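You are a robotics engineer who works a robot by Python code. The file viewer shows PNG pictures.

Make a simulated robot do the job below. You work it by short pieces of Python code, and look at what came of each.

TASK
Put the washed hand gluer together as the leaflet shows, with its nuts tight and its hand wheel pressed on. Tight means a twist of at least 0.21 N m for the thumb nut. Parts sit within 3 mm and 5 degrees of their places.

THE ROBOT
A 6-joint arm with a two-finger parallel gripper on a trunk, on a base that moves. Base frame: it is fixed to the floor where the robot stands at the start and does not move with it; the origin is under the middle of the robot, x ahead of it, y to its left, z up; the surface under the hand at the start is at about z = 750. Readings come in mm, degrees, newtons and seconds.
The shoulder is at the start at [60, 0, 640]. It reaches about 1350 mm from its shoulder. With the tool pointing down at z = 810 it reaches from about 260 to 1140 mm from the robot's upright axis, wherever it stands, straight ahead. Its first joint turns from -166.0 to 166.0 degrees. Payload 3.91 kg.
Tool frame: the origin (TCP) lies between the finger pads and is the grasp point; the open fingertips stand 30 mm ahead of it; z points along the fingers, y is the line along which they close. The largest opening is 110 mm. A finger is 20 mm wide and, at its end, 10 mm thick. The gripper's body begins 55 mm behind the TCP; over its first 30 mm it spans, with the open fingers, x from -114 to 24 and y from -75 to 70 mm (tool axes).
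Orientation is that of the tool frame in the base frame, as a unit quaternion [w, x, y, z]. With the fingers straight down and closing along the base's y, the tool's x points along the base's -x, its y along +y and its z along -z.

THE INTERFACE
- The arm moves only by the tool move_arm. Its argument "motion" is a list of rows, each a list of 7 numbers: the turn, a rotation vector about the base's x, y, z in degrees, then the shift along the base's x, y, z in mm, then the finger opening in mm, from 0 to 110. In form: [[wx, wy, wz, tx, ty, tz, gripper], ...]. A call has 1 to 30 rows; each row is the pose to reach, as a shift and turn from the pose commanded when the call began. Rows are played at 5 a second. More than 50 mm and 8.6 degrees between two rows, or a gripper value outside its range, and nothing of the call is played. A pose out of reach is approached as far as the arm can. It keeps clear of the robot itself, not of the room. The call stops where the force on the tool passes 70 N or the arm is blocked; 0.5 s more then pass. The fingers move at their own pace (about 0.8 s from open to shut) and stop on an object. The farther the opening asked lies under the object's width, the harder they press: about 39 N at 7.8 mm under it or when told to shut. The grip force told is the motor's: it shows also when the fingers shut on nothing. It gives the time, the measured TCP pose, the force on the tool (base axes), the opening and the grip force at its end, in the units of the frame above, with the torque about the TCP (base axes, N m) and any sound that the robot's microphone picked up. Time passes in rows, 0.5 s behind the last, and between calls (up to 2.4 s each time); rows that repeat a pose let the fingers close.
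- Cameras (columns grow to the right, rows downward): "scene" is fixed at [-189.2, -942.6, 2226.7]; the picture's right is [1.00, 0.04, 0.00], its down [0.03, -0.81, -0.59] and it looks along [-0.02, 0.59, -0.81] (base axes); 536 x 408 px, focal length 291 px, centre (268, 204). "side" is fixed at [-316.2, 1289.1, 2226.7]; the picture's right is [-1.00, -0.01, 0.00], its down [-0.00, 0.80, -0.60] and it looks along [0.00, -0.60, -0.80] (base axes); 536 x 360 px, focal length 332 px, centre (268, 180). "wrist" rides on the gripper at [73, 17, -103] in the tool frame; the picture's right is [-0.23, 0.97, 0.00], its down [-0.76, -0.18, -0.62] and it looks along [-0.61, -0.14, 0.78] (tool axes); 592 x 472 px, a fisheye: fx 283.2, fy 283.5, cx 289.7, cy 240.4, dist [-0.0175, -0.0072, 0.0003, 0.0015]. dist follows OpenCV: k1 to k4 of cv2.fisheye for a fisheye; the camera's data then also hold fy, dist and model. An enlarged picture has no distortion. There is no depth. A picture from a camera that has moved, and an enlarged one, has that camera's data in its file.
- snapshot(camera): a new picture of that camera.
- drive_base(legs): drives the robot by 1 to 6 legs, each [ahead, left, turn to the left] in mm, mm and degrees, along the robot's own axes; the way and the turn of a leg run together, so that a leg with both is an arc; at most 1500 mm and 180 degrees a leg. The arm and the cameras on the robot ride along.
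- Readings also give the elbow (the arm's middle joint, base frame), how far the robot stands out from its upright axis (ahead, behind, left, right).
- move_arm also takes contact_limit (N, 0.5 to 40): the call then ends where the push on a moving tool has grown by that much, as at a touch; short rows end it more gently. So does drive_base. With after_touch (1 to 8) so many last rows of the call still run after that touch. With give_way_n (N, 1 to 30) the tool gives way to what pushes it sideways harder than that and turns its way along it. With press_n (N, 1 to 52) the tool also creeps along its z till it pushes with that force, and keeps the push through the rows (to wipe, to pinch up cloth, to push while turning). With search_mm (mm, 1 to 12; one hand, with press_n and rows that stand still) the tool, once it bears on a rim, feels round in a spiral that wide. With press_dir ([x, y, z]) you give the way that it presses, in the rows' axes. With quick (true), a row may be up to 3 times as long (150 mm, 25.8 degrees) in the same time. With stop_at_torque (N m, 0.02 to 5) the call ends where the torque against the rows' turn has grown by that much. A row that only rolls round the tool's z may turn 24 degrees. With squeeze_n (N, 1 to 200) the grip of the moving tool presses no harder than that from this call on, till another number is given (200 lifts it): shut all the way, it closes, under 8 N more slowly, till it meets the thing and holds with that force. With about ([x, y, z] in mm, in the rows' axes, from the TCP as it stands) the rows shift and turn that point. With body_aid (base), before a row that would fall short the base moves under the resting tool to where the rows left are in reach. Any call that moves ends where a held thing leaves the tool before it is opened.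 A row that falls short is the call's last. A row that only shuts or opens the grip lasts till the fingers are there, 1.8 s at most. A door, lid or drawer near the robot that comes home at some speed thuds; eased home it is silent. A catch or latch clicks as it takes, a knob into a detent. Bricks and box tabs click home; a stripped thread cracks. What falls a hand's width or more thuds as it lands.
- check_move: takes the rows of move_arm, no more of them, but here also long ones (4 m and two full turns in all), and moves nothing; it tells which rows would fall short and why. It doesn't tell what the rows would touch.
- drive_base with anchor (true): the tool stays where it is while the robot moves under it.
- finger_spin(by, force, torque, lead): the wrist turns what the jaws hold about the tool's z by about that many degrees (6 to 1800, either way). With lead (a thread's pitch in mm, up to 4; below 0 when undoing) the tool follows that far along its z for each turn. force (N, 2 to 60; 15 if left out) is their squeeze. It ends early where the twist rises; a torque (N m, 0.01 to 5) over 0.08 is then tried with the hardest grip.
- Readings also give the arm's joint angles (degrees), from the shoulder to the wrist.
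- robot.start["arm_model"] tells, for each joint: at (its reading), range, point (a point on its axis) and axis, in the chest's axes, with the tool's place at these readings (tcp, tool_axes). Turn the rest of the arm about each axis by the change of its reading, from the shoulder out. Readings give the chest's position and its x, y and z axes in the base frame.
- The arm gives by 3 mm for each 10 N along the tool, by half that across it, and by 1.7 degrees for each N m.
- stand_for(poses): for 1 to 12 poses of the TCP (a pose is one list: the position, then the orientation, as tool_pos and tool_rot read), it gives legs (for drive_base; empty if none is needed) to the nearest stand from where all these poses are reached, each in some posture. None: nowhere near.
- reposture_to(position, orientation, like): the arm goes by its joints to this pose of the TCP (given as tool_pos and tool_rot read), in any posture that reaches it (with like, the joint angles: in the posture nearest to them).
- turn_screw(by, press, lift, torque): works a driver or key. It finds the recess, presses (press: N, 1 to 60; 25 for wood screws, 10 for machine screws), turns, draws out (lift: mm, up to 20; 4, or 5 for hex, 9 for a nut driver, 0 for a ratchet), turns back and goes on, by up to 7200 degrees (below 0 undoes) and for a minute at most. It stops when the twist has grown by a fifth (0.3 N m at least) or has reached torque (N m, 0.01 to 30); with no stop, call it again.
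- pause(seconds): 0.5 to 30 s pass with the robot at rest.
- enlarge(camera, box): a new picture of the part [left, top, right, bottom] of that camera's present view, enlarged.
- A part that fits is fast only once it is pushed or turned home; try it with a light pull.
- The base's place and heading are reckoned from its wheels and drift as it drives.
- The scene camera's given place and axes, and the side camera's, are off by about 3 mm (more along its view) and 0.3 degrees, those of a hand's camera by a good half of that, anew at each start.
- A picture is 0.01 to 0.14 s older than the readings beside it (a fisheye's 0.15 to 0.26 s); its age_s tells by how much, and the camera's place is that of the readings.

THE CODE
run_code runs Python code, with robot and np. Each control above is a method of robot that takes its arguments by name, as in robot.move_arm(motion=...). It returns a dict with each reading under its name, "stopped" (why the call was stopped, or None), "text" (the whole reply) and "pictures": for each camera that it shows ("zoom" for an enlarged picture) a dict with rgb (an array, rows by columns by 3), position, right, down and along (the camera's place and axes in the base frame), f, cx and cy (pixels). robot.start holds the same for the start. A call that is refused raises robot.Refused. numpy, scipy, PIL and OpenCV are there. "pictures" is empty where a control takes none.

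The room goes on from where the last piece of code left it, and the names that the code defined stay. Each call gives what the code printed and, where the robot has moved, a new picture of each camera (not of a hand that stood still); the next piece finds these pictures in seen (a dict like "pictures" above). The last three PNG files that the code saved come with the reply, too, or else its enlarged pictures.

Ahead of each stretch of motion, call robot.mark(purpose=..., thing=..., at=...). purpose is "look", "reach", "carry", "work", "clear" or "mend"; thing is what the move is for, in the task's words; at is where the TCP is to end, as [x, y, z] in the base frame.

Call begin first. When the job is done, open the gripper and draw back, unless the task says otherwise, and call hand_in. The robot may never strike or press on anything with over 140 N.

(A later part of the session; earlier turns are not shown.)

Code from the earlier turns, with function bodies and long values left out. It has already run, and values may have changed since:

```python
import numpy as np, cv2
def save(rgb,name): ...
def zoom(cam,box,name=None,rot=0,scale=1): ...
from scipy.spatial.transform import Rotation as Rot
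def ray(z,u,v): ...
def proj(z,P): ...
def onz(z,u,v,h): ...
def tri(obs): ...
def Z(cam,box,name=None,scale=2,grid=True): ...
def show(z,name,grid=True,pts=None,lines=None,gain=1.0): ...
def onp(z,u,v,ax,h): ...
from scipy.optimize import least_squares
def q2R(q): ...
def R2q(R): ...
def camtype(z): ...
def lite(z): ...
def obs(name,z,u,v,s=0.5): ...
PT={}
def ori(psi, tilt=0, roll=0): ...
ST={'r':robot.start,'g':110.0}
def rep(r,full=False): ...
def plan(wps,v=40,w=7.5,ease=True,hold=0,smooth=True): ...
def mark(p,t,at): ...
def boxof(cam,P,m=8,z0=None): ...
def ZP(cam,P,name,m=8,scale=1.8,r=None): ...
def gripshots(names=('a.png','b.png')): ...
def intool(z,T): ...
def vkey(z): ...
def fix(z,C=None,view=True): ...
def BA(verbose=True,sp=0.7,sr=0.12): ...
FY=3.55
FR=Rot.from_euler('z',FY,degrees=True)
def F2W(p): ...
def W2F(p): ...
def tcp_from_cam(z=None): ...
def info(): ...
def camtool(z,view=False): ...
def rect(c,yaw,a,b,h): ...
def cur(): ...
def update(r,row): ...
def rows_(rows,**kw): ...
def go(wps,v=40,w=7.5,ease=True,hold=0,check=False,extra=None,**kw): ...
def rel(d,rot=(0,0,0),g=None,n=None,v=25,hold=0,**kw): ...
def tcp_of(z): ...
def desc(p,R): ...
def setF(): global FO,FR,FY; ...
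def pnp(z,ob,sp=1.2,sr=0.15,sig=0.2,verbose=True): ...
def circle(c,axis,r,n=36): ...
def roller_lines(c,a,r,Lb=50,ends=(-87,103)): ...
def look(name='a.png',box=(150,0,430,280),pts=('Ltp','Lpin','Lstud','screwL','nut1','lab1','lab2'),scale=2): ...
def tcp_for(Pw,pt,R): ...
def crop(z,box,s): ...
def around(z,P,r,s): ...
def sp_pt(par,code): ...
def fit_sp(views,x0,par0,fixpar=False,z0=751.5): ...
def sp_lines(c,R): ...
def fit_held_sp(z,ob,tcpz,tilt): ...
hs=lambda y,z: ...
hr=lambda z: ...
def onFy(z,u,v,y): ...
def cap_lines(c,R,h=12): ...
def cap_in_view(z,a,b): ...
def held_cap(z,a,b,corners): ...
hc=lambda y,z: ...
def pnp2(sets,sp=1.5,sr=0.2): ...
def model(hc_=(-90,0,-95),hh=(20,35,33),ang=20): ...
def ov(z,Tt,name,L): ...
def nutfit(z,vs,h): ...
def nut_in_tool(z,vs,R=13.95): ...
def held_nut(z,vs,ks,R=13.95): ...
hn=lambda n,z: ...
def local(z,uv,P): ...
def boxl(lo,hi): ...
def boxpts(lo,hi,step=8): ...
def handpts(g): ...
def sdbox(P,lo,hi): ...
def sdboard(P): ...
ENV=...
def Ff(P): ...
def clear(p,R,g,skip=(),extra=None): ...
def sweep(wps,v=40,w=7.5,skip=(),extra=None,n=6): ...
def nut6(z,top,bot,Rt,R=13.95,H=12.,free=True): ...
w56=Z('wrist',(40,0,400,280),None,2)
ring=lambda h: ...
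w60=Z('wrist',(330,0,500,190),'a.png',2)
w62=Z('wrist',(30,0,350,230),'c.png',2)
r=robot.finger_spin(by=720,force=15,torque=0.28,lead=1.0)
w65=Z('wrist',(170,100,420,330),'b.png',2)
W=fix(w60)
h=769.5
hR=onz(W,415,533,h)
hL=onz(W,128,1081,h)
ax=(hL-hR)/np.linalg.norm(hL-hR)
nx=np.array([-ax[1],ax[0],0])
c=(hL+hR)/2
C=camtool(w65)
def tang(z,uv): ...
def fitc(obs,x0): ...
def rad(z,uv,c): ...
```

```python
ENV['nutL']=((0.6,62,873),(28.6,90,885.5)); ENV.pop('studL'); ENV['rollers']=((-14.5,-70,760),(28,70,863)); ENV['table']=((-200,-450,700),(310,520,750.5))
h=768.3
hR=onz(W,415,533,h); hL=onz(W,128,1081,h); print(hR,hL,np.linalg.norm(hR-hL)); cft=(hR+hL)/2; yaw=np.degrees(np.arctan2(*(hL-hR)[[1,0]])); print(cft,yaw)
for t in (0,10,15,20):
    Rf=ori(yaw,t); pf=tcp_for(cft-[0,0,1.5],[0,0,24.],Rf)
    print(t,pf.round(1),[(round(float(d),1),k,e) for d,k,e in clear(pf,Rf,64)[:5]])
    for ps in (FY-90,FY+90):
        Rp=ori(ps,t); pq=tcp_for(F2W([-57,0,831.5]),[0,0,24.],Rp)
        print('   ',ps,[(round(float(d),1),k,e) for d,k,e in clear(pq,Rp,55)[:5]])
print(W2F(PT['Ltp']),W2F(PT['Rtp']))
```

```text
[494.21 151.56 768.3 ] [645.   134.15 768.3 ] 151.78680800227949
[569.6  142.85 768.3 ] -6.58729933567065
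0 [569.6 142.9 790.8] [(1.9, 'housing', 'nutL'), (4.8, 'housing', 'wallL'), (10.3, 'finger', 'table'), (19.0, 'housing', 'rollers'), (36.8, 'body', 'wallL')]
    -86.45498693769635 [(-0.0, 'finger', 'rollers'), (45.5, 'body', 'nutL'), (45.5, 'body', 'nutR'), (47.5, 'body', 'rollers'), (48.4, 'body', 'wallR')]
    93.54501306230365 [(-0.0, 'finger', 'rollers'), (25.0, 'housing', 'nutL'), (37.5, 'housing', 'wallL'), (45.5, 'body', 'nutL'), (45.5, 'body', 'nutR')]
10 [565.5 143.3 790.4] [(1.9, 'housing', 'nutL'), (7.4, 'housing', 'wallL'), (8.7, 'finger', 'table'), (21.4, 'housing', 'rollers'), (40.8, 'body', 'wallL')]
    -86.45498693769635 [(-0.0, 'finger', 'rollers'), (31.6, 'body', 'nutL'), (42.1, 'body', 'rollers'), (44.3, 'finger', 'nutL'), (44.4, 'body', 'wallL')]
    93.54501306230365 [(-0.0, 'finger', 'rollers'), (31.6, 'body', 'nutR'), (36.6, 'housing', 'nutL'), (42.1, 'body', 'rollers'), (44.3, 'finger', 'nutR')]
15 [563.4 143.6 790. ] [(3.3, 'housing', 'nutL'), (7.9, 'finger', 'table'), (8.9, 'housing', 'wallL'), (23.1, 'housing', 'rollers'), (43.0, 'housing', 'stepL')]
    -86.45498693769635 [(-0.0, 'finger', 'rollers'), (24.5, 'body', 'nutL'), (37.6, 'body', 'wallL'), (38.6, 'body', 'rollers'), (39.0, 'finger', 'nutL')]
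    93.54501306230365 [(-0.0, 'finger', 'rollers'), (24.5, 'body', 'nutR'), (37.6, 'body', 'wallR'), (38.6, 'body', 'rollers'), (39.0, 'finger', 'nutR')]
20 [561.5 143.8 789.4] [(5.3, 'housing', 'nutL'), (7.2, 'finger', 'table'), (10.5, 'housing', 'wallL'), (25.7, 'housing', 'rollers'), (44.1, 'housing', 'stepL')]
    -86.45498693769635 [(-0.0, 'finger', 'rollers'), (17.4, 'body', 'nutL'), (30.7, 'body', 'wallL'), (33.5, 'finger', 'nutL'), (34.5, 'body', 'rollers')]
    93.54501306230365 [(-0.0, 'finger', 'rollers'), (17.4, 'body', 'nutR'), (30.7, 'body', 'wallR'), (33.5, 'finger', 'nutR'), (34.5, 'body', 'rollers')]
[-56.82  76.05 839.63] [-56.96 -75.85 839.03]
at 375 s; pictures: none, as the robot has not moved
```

```python
p,R=cur()
Rf=ori(yaw+180,0); pf=np.array([cft[0],cft[1],792.0])
print([(round(float(d),1),k,e) for d,k,e in clear(pf,Rf,64)[:5]])
wps=[(p+[0,0,22],ori(50,0),44),([600,105,915],ori(115,0),56),([574,138,860],ori(160,0),64),(pf+[0,0,22],Rf,66)]
sweep(wps,w=8.0,n=8); go(wps,w=8.0,check=True)
mark('reach','feed table',pf)
r=go(wps,w=8.0)
info()
w68=Z('wrist',(130,0,460,300),None,2); show(fix(w68),'a.png',pts=[hR,hL,cft])
s68=ZP('scene',[PT['ftL'],PT['ftR']],'b.png',m=8,scale=2)
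```

```text
[(11.5, 'finger', 'table'), (36.8, 'body', 'wallL'), (40.5, 'camera', 'nutL'), (42.2, 'body', 'nutL'), (42.4, 'body', 'stepL')]
18 rows; [((3.8, 0), ('finger', 'nutL')), ((15.9, 0), ('finger', 'wallL')), ((26.0, 0), ('finger', 'rollers')), ((33.5, 17), ('finger', 'table')), ((35.6, 16), ('body', 'wallL')), ((42.2, 17), ('body', 'nutL')), ((47.0, 13), ('finger', 'stepL')), ((47.3, 17), ('camera', 'nutL'))]
18 every row is in reach
stop: None | t 379.7 pos [566.3 144.1 813.6] z [-0.  0. -1.] psi 173.2 F [-0.1, 0.0, 0.0] T [-0.01, 0.01, -0.02] gap 66.5 gf 0.1 J [ -16.   -3.    0.  120.    0.   62. -157.]
    ["joints allow a turn about the tool's z of: [330.0, -10.0]"]
   meas-est [-2.8  1.1 -0.3] [ 0.02  0.08 -0.16]
   est [568.2 143.4 813.8] F [-43.4 180.8 813.8]
cam-derived tcp [567.2 143.7 813.8] F-frame [-44.4 181.2 813.8] z [-0.05  0.04] psi 173.28
at 380 s; pictures: scene, wrist, side, a.png, b.png
```

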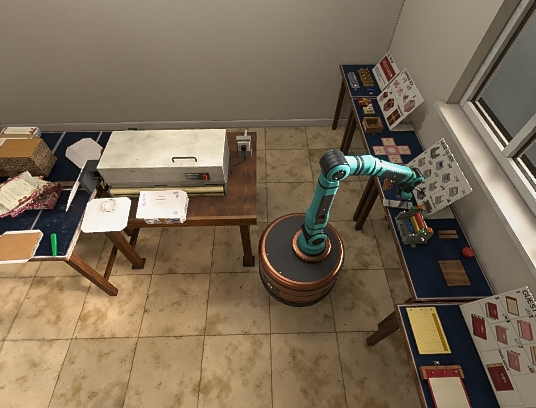

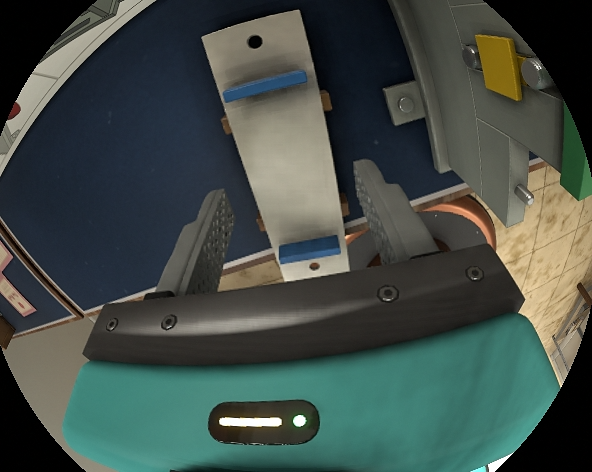

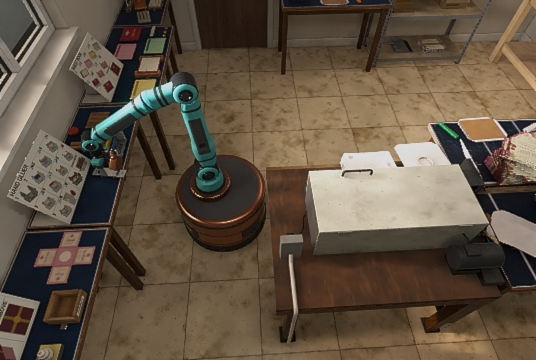

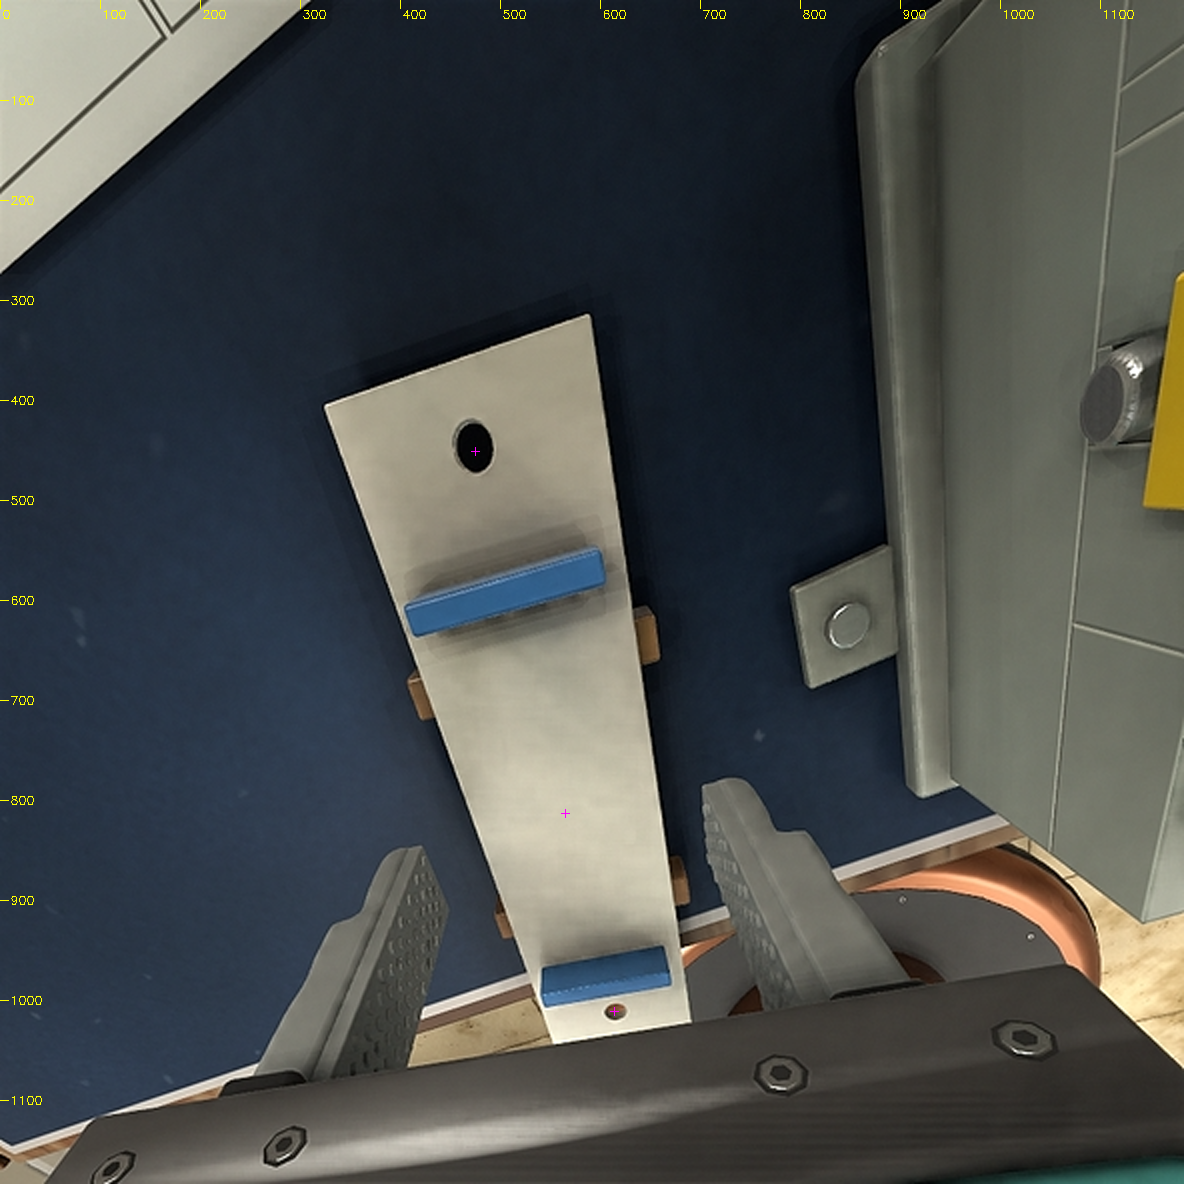

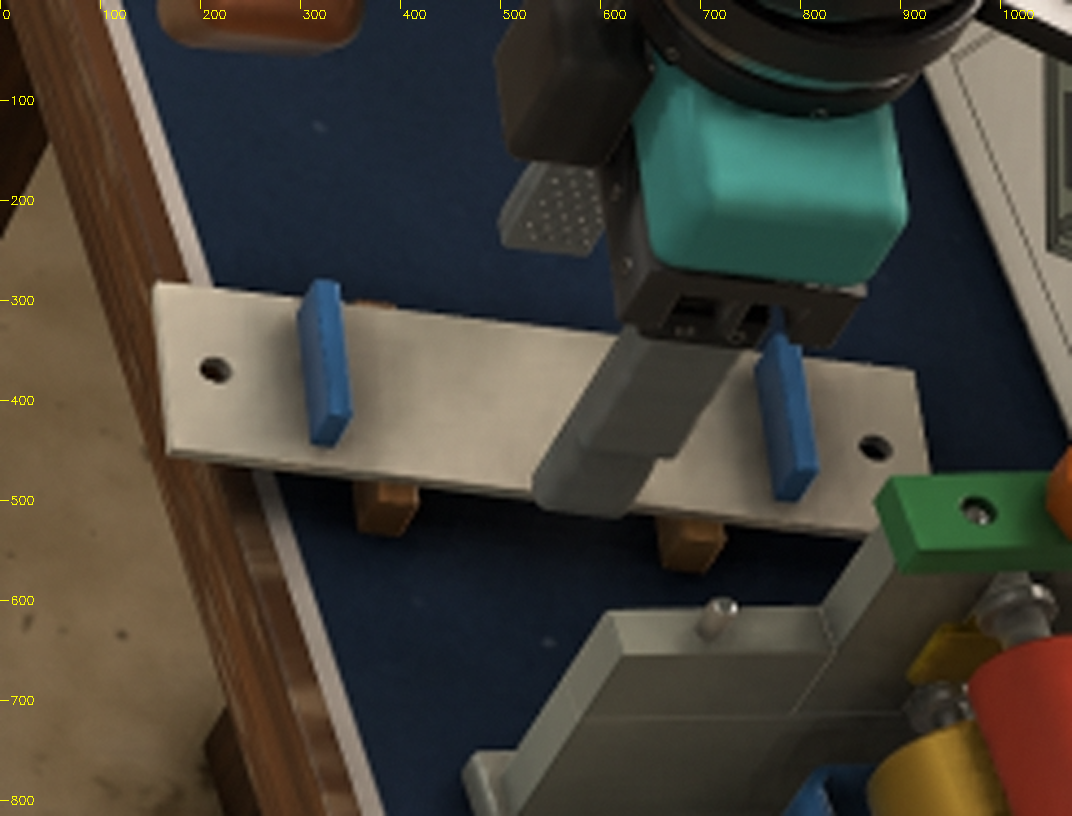

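```python
def platefit(z,obs,x0=(0,0,40,0,0,0),w=1.0):
    C=camtool(z)
    def f(x):
        Rp=Rot.from_rotvec(np.radians(x[3:])); return np.concatenate([proj(C,x[:3]+Rp.apply(P))-np.array(uv) for P,uv in obs]+[x[3:5]*w])
    r=least_squares(f,np.array(x0,float)); print('plate in tool',r.x.round(2),'res',r.fun.round(1)); return r.x
obs=[((76,0,0),(473,446)),((-76,0,0),(616,1012)),((87.8,24.9,0),(590,314)),((87.8,-24.9,0),(324,405))]
x=platefit(w68,obs,w=5)
C=camtool(w68)
print([(onz(C,*uv,x[2])).round(1) for uv in ((590,314),(324,405),(691,1020),(553,1042),(452,446),(494,446))])
```

```text
plate in tool [ 2.96  0.87 45.15 -0.   -0.12 -0.29] res [ 0.7  0.6 -0.4 -0.5  0.1 -0.5 -0.6  0.2 -0.  -0.6]
[array([90.8, 25.3, 45.2]), array([ 90.6, -24.3,  45.2]), array([-83.3,  26.3,  45.2]), array([-83.1, -23.5,  45.2]), array([80. , -3.5, 45.2]), array([78.2,  4.3, 45.2])]
at 380 s; pictures: none, as the robot has not moved
```

```python
rows=[[0,0,0,0.3,0,-7,64],[0,0,0,0.5,0,-15,62],[0,0,0,0.6,0,-20,60],[0,0,0,0.6,0,-21.7,58]]+[[0,0,0,0.6,0,-21.7,g] for g in (54,38,38,38,38)]
r=rows_(rows,squeeze_n=25)
w69=Z('wrist',(130,0,460,300),None,2); show(w69,'a.png')
s69=ZP('scene',[PT['ftL'],PT['ftR']],'b.png',m=8,scale=2)
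```

```text
stop: None | t 382.0 pos [569.7 143.4 792.9] z [-0.  0. -1.] psi 173.2 F [0.4, -1.0, -0.1] T [0.01, 0.0, -0.01] gap 49.2 gf 21.8 J [ -16.   -2.    0.  122.   -0.   60. -158.]
    ['mean force: [-0.16, -0.1, 0.63]', "joints allow a turn about the tool's z of: [330.0, -10.0]"]
   meas-est [0.8 0.3 1.2] [-0.09  0.2  -0.09]
   est [569.1 143.5 792.6] F [-42.6 180.8 792.6]
at 382 s; pictures: scene, wrist, side, a.png, b.png
```

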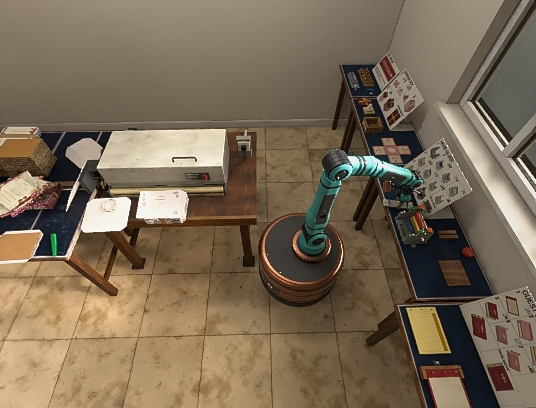

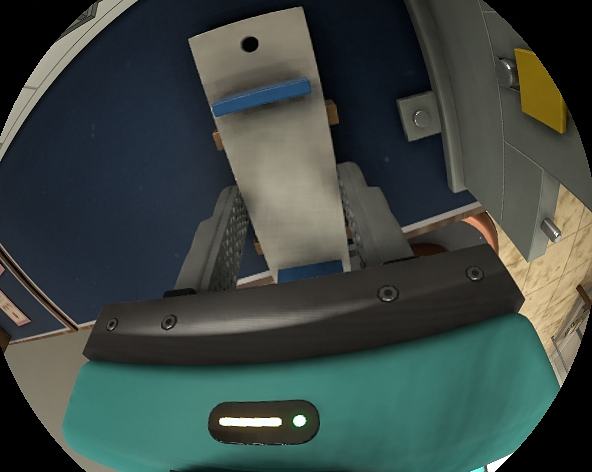

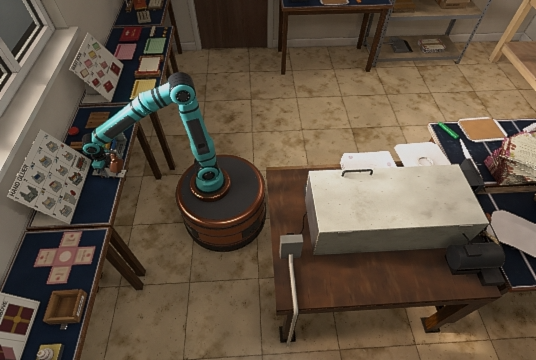

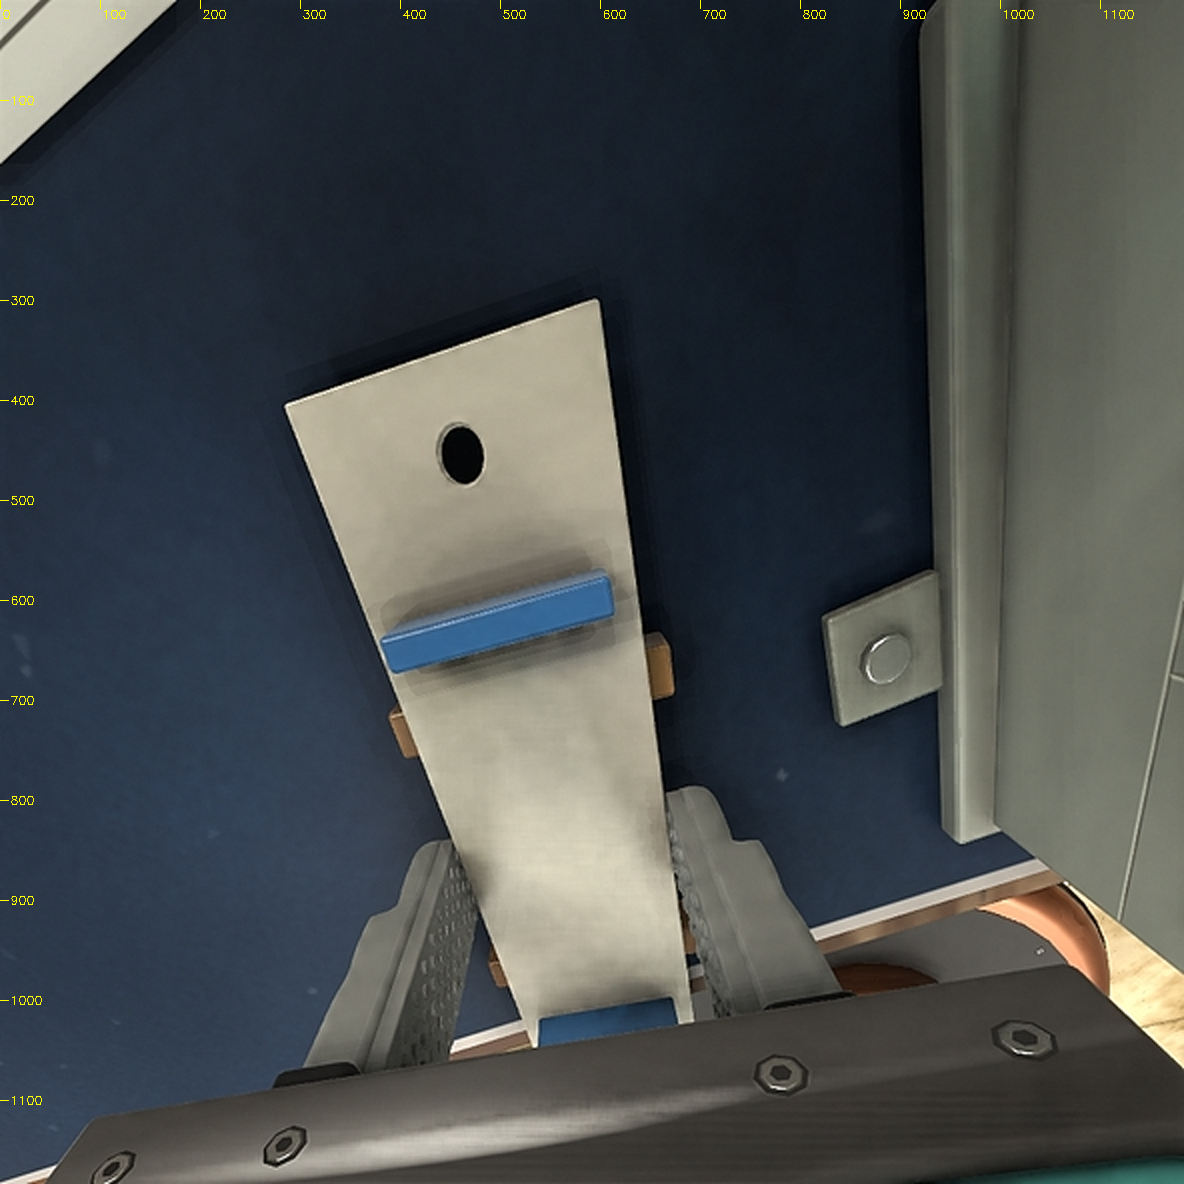

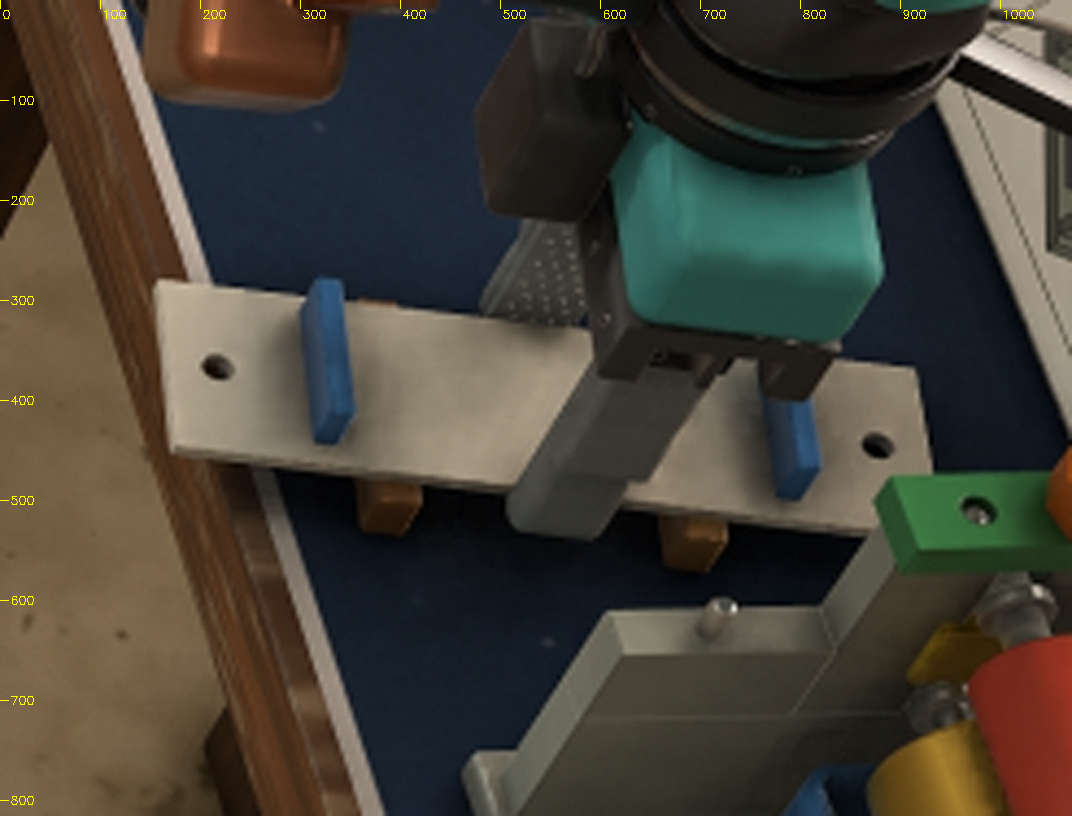

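```python
def plate_edges(z,obs,edges,x0=(0,0,24,0,0,0),w=3.0):
    C=camtool(z)
    def f(x):
        Rp=Rot.from_rotvec(np.radians(x[3:])); e=[proj(C,x[:3]+Rp.apply(P))-np.array(uv) for P,uv in obs]
        for y,uv in edges:
            a=proj(C,x[:3]+Rp.apply([60,y,0])); b=proj(C,x[:3]+Rp.apply([-40,y,0])); t=(b-a)/np.linalg.norm(b-a); q=np.array(uv)-a; e.append([t[0]*q[1]-t[1]*q[0]])
        return np.concatenate(e+[x[3:5]*w])
    r=least_squares(f,np.array(x0,float)); print('plate in tool',r.x.round(2),'res',r.fun.round(1)); return r.x
xp=plate_edges(w69,[((76,0,0),(460,453)),((87.8,24.9,0),(598,298)),((87.8,-24.9,0),(285,405))],[(24.9,(693,1020)),(-24.9,(531,1044)),(24.9,(654,698)),(-24.9,(418,754))])
plpts=np.concatenate([boxpts((-88,-25,0),(88,25,3.5),5),boxpts((51,-20,-12),(56,20,0),5),boxpts((-56,-20,-12),(-51,20,0),5)])+xp[:3]
ENV['pinL']=((-60,73,830),(-54,79,840)); ENV['pinR']=((-60,-79,830),(-54,-73,840)); ENV['bars']=((-90,140,750),(0,220,764))
p,R=cur()
Rp=ori(FY+90,0); hovp=tcp_for(F2W([-60,0,850.]),xp[:3],Rp); print(hovp)
wps=[(p+[-2,0,25],ori(171,0),None),(F2W([-62,170,868]),ori(140,0),None),(F2W([-78,120,888]),ori(103,0),None),(F2W([-72,25,888]),Rp,None),(hovp,Rp,None)]
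sweep(wps,v=[20,35,35,35,12],w=7,extra=plpts,n=10); go(wps,v=[20,35,35,35,12],w=7,check=True)
```

```text
plate in tool [ 1.25  0.53 23.   -0.03 -0.23 -0.04] res [ 1.2  1.   0.6 -0.5 -0.9 -0.3  0.9  0.  -2.6  1.  -0.1 -0.7]
[563.26 -36.77 873.  ]
18 rows; [((-7.4, 8), ('held', 'wallL')), ((1.4, 9), ('held', 'rollers')), ((4.0, 17), ('held', 'wallR')), ((6.5, 17), ('held', 'pinL')), ((6.5, 17), ('held', 'pinR')), ((9.0, 0), ('finger', 'bars')), ((12.1, 17), ('finger', 'rollers')), ((12.5, 0), ('held', 'bars')), ((14.1, 12), ('finger', 'wallL')), ((14.4, 6), ('held', 'stepL'))]
18 every row is in reach
at 382 s; pictures: scene, wrist, side
```

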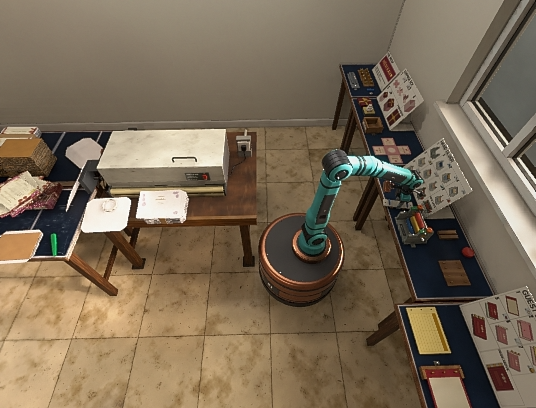

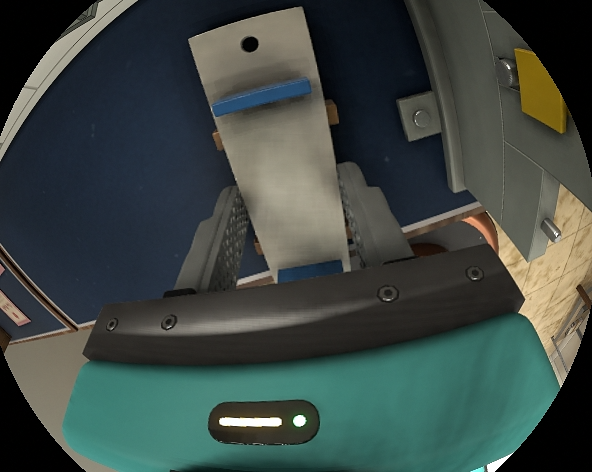

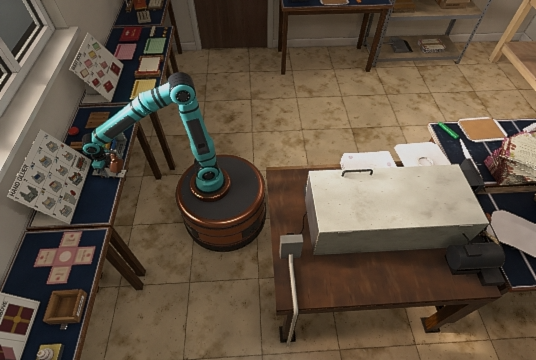

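```python
hovp=tcp_for(F2W([-62,0,850.]),xp[:3],Rp)
wps=[(p+[-3,0,25],ori(171,0),None),(F2W([-72,184,868]),ori(138,0),None),(F2W([-88,168,890]),ori(102,0),None),(F2W([-84,105,892]),Rp,None),(F2W([-72,18,886]),Rp,None),(hovp,Rp,None)]
vv=[20,35,35,38,38,12]
sweep(wps,v=vv,w=7,extra=plpts,n=10); go(wps,v=vv,w=7,check=True)
```

```text
19 rows; [((6.0, 18), ('held', 'wallL')), ((6.0, 18), ('held', 'wallR')), ((6.5, 18), ('held', 'pinL')), ((6.5, 18), ('held', 'pinR')), ((8.9, 0), ('finger', 'bars')), ((12.4, 0), ('held', 'bars')), ((13.9, 18), ('finger', 'rollers')), ((16.5, 18), ('held', 'stepL')), ((16.5, 18), ('held', 'stepR')), ((17.8, 14), ('finger', 'wallL'))]
19 every row is in reach
at 382 s; pictures: scene, wrist, side
```

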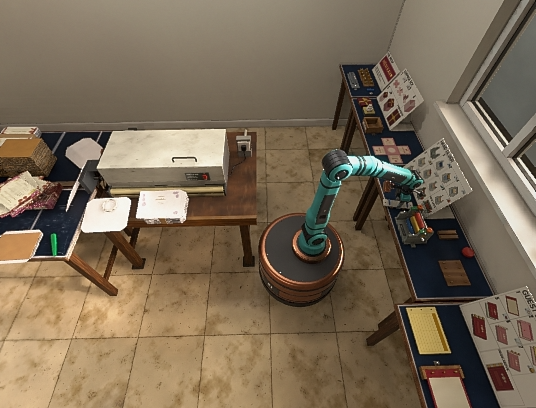

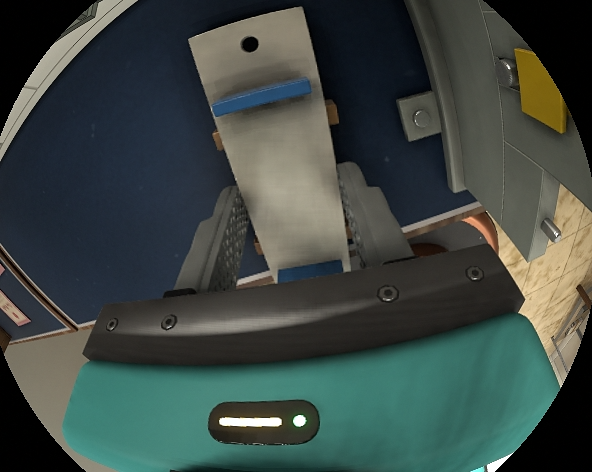

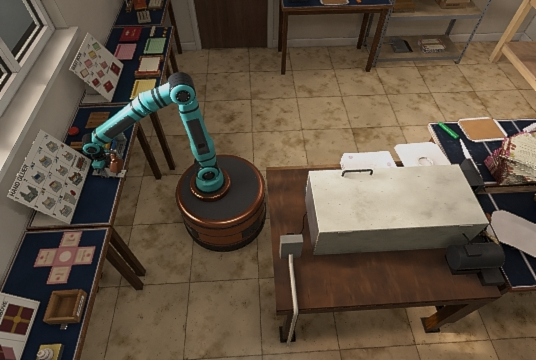

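```python
mark('carry','feed table',tcp_for(F2W([-57,0,833.5]),xp[:3],Rp))
r=go(wps,v=vv,w=7)
info()
w70=Z('wrist',(60,0,460,300),None,2); show(fix(w70),'a.png',pts=[PT[n] for n in ('Rtp','Rpin','Rstud','Lpin','Lstud','screwR','lab3','lab4')])
s70=ZP('scene',[PT['Ltp'],PT['Rtp']],'b.png',m=8,scale=2)
d70=ZP('side',[PT['Ltp'],PT['Rtp']],'c.png',m=8,scale=2)
```

```text
stop: None | t 386.3 pos [560.4 -37.8 871.9] z [ 0. -0. -1.] psi 93.6 F [0.6, 0.7, -0.8] T [0.0, -0.03, -0.01] gap 49.2 gf 22.5 J [  4.  -7.   0. 118.  -0.  69. -98.]
    ["joints allow a turn about the tool's z of: [270.0, -70.0]"]
   meas-est [-0.1 -1.1 -0.3] [-0.19 -0.04  0.12]
   est [561.2 -37.2 872.9] F [-61.5   1.  872.9]
cam-derived tcp [561.9 -38.2 873.4] F-frame [-60.9  -0.1 873.4] z [ 0.07 -0.21] psi 93.68
at 386 s; pictures: scene, wrist, side, a.png, b.png, c.png
```

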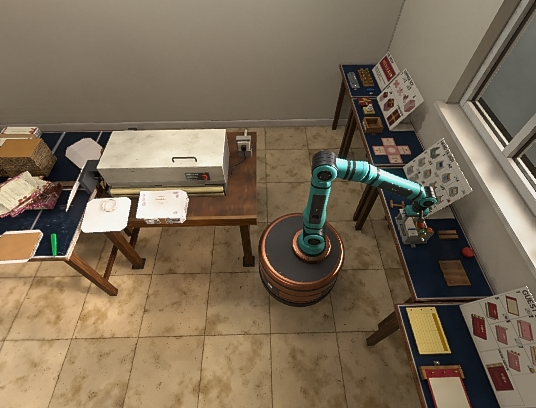

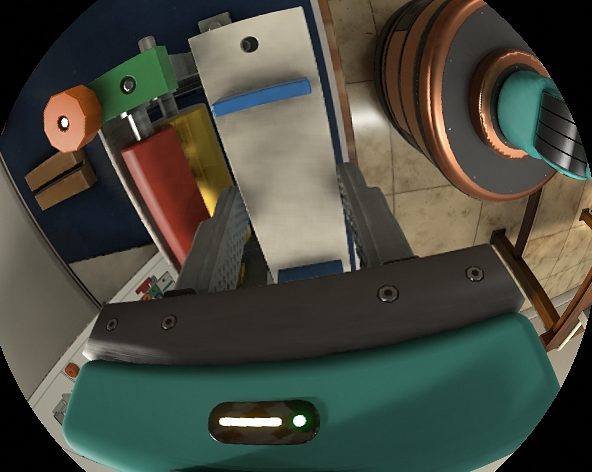

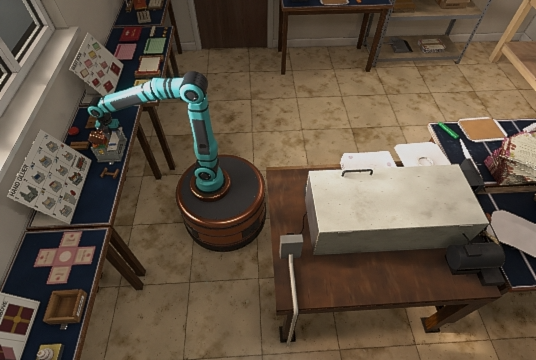

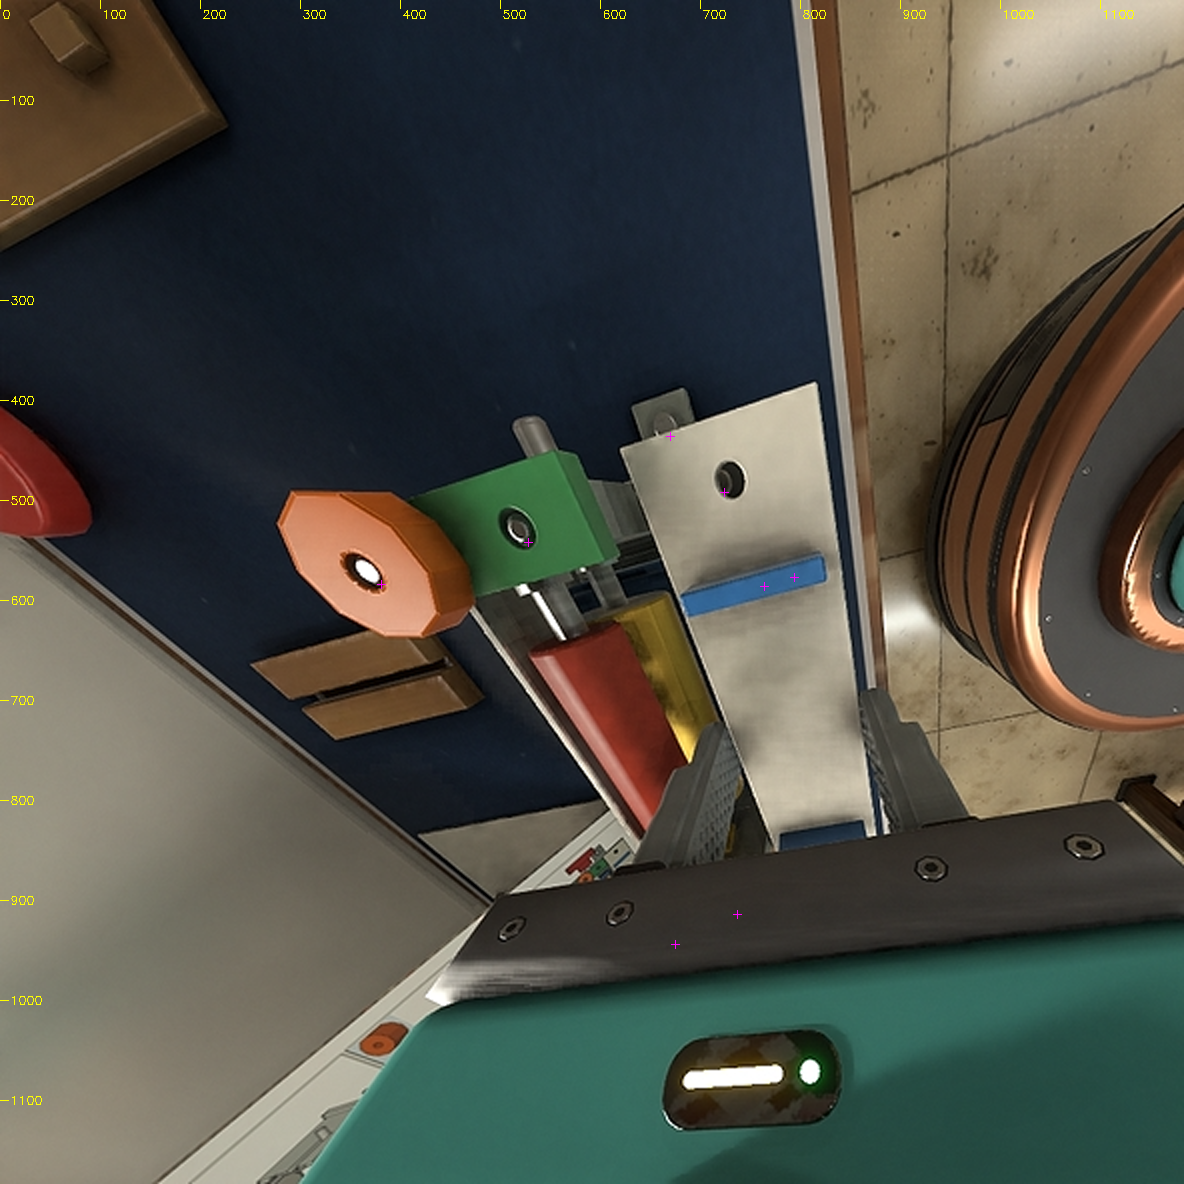

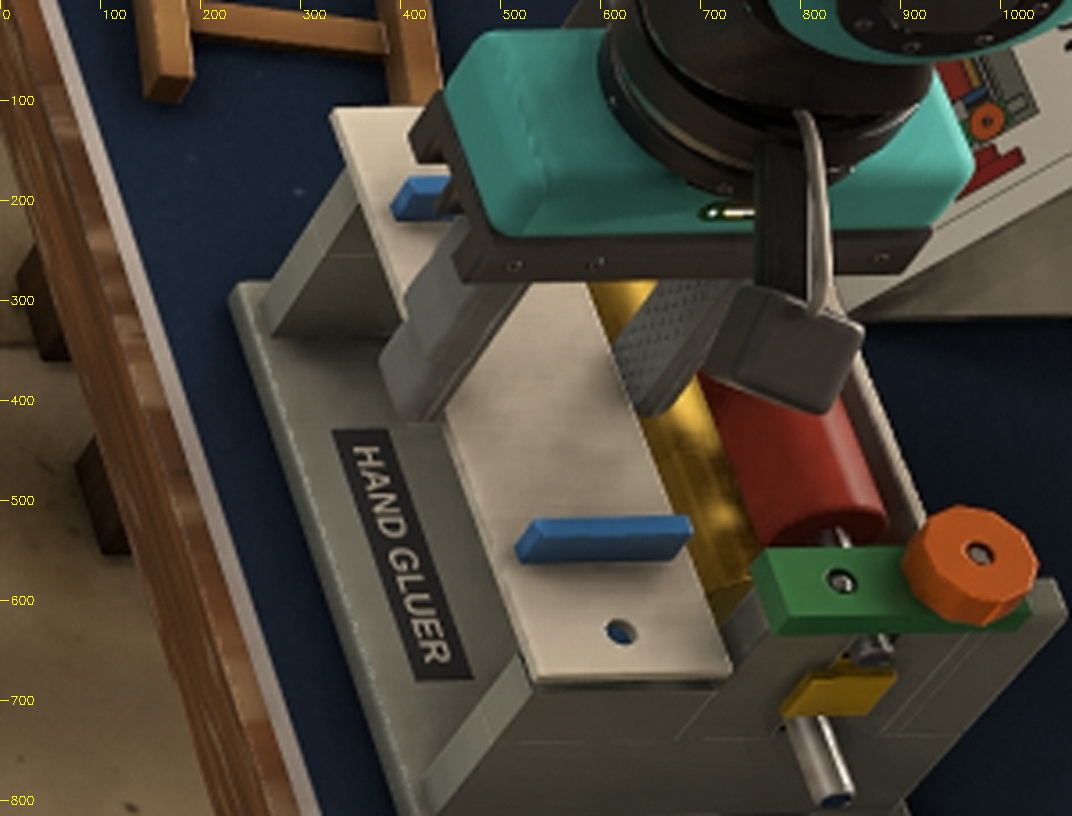

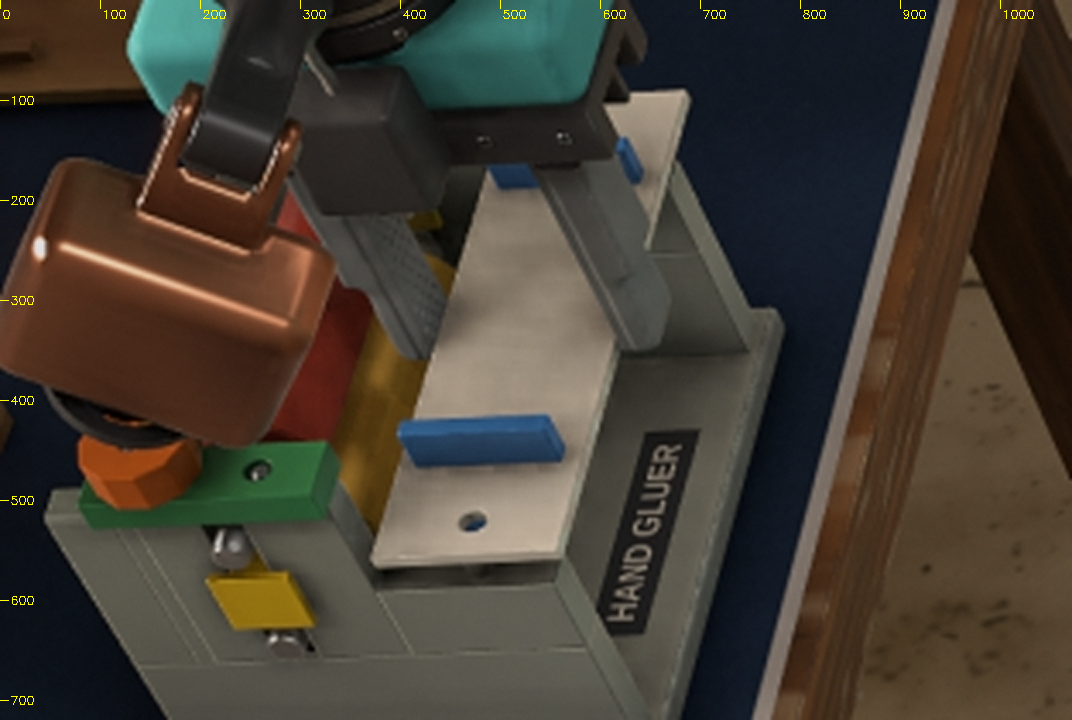

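```python
w71=Z('wrist',(40,0,300,160),None,2); show(w71,'a.png')
pp,RR=pnp2([(w70,{'Rpin':(518,527),'Rstud':(367,571),'screwR':(666,425)},0.25)],sp=2,sr=0.2)
Rpl=RR*Rot.from_rotvec(np.radians(xp[3:]))
for s_ in (76,-76): print('hole',W2F(pp+RR.apply(xp[:3])+Rpl.apply([s_,0,0])).round(2))
zt=(pp+RR.apply(xp[:3]))[2]
sl=local(s70,(842,580),PT['Rpin']); dl=local(d70,(259,470),PT['Lpin'])
print('scene R hole',W2F(onz(sl,621,632,zt)).round(1),'corners',[W2F(onz(sl,*uv,zt)).round(1) for uv in ((538,674),(733,671),(333,108))], 'stud',W2F(onz(sl,979,552,884.3)).round(1))
print('side L hole',W2F(onz(dl,472,521,zt)).round(1),'corners',[W2F(onz(dl,*uv,zt)).round(1) for uv in ((372,557),(560,553),(685,90))])
```

```text
res/sig [0.6 0.9 0.4] corr [ 0.45  1.42  2.17 -0.21 -0.01  0.07] 
   W [561.9 -35.4 872.9] F [-60.7   2.7 872.9] zF(deg) [0.07 0.  ] psiF 90.08
hole [-61.05 -74.51 849.58]
hole [-61.37  77.49 850.2 ]
scene R hole [-61.6 -76.9 849.9] corners [array([-86.4, -88.6, 849.9]), array([-36.9, -88.8, 849.9]), array([-87.9,  86. , 849.9])] stud [ 14.8 -75.7 884.3]
side L hole [-62.7  76.5 849.9] corners [array([-38.7,  88.3, 849.9]), array([-89. ,  89.7, 849.9]), array([-86.3, -88.5, 849.9])]
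at 386 s; pictures: a.png
```

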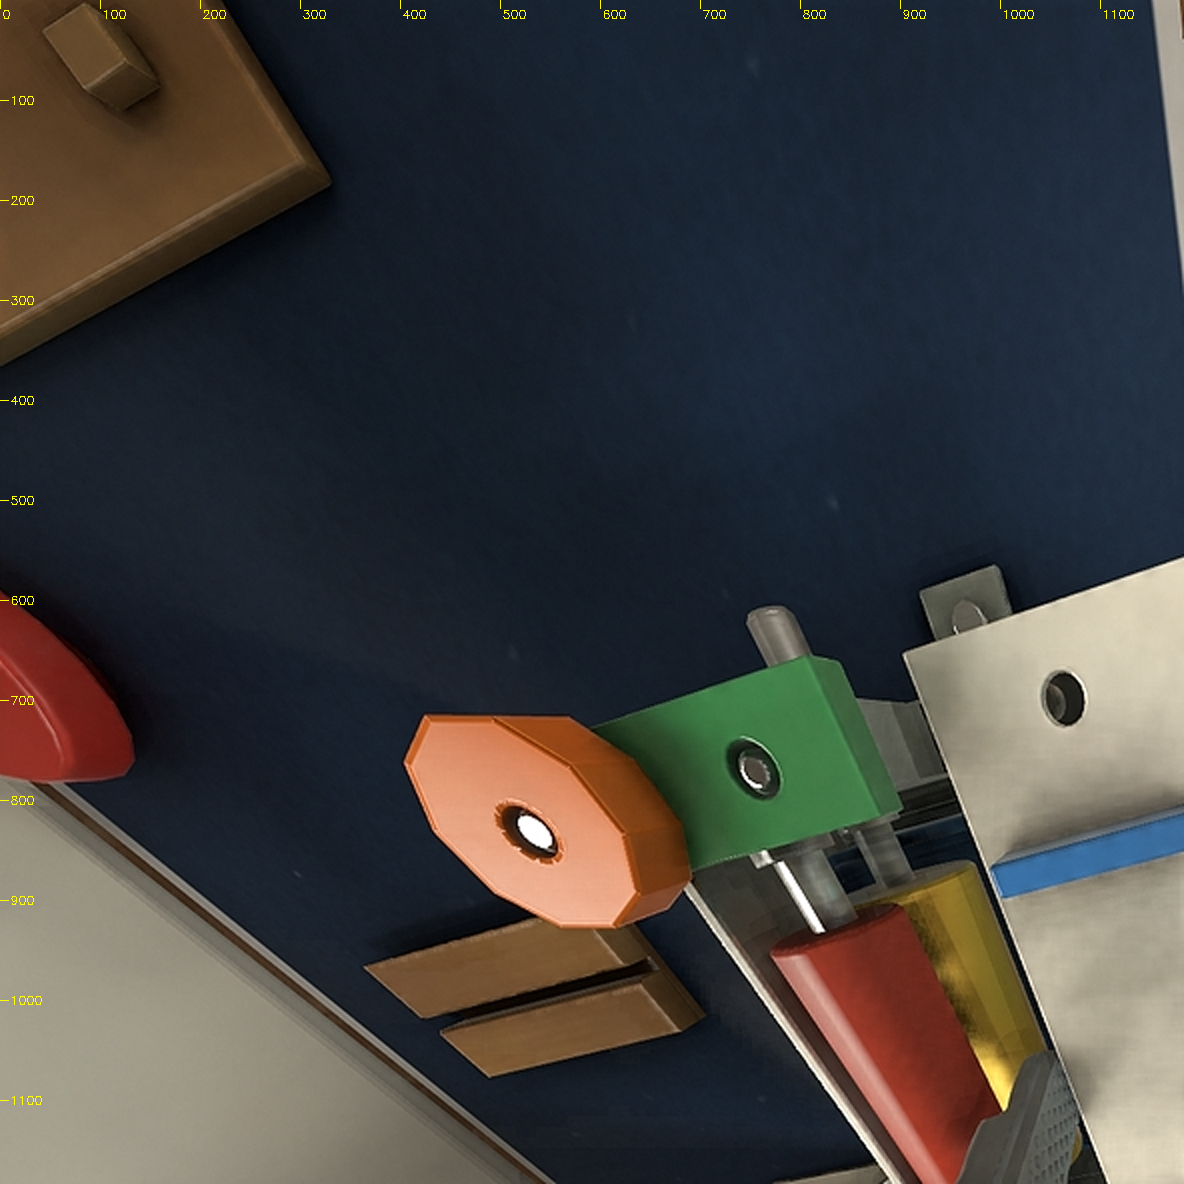

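```python
d=FR.apply([4.2,-0.7,-3.5])
r=rel(d,rot=(0.3,0,-0.25),n=3)
w72=Z('wrist',(200,0,300,100),None,2); show(w72,'a.png')
w73=Z('wrist',(40,0,300,160),None,2)
s72=ZP('scene',[PT['Ltp'],PT['Rtp']],'b.png',m=8,scale=2)
d72=ZP('side',[PT['Ltp'],PT['Rtp']],'c.png',m=8,scale=2)
```

```text
stop: None | t 387.3 pos [565.7 -37.5 869.8] z [-0.    0.01 -1.  ] psi 93.1 F [0.0, 0.8, -1.5] T [0.02, -0.01, -0.02] gap 49.2 gf 22.2 J [  4.  -6.   0. 118.   0.  68. -98.]
    ["joints allow a turn about the tool's z of: [270.0, -70.0]"]
   meas-est [-0.   0.3 -0.2] [ 0.01 -0.03 -0.21]
   est [565.5 -37.5 869.4] F [-57.3   0.3 869.4]
at 387 s; pictures: scene, wrist, side, a.png, b.png, c.png
```

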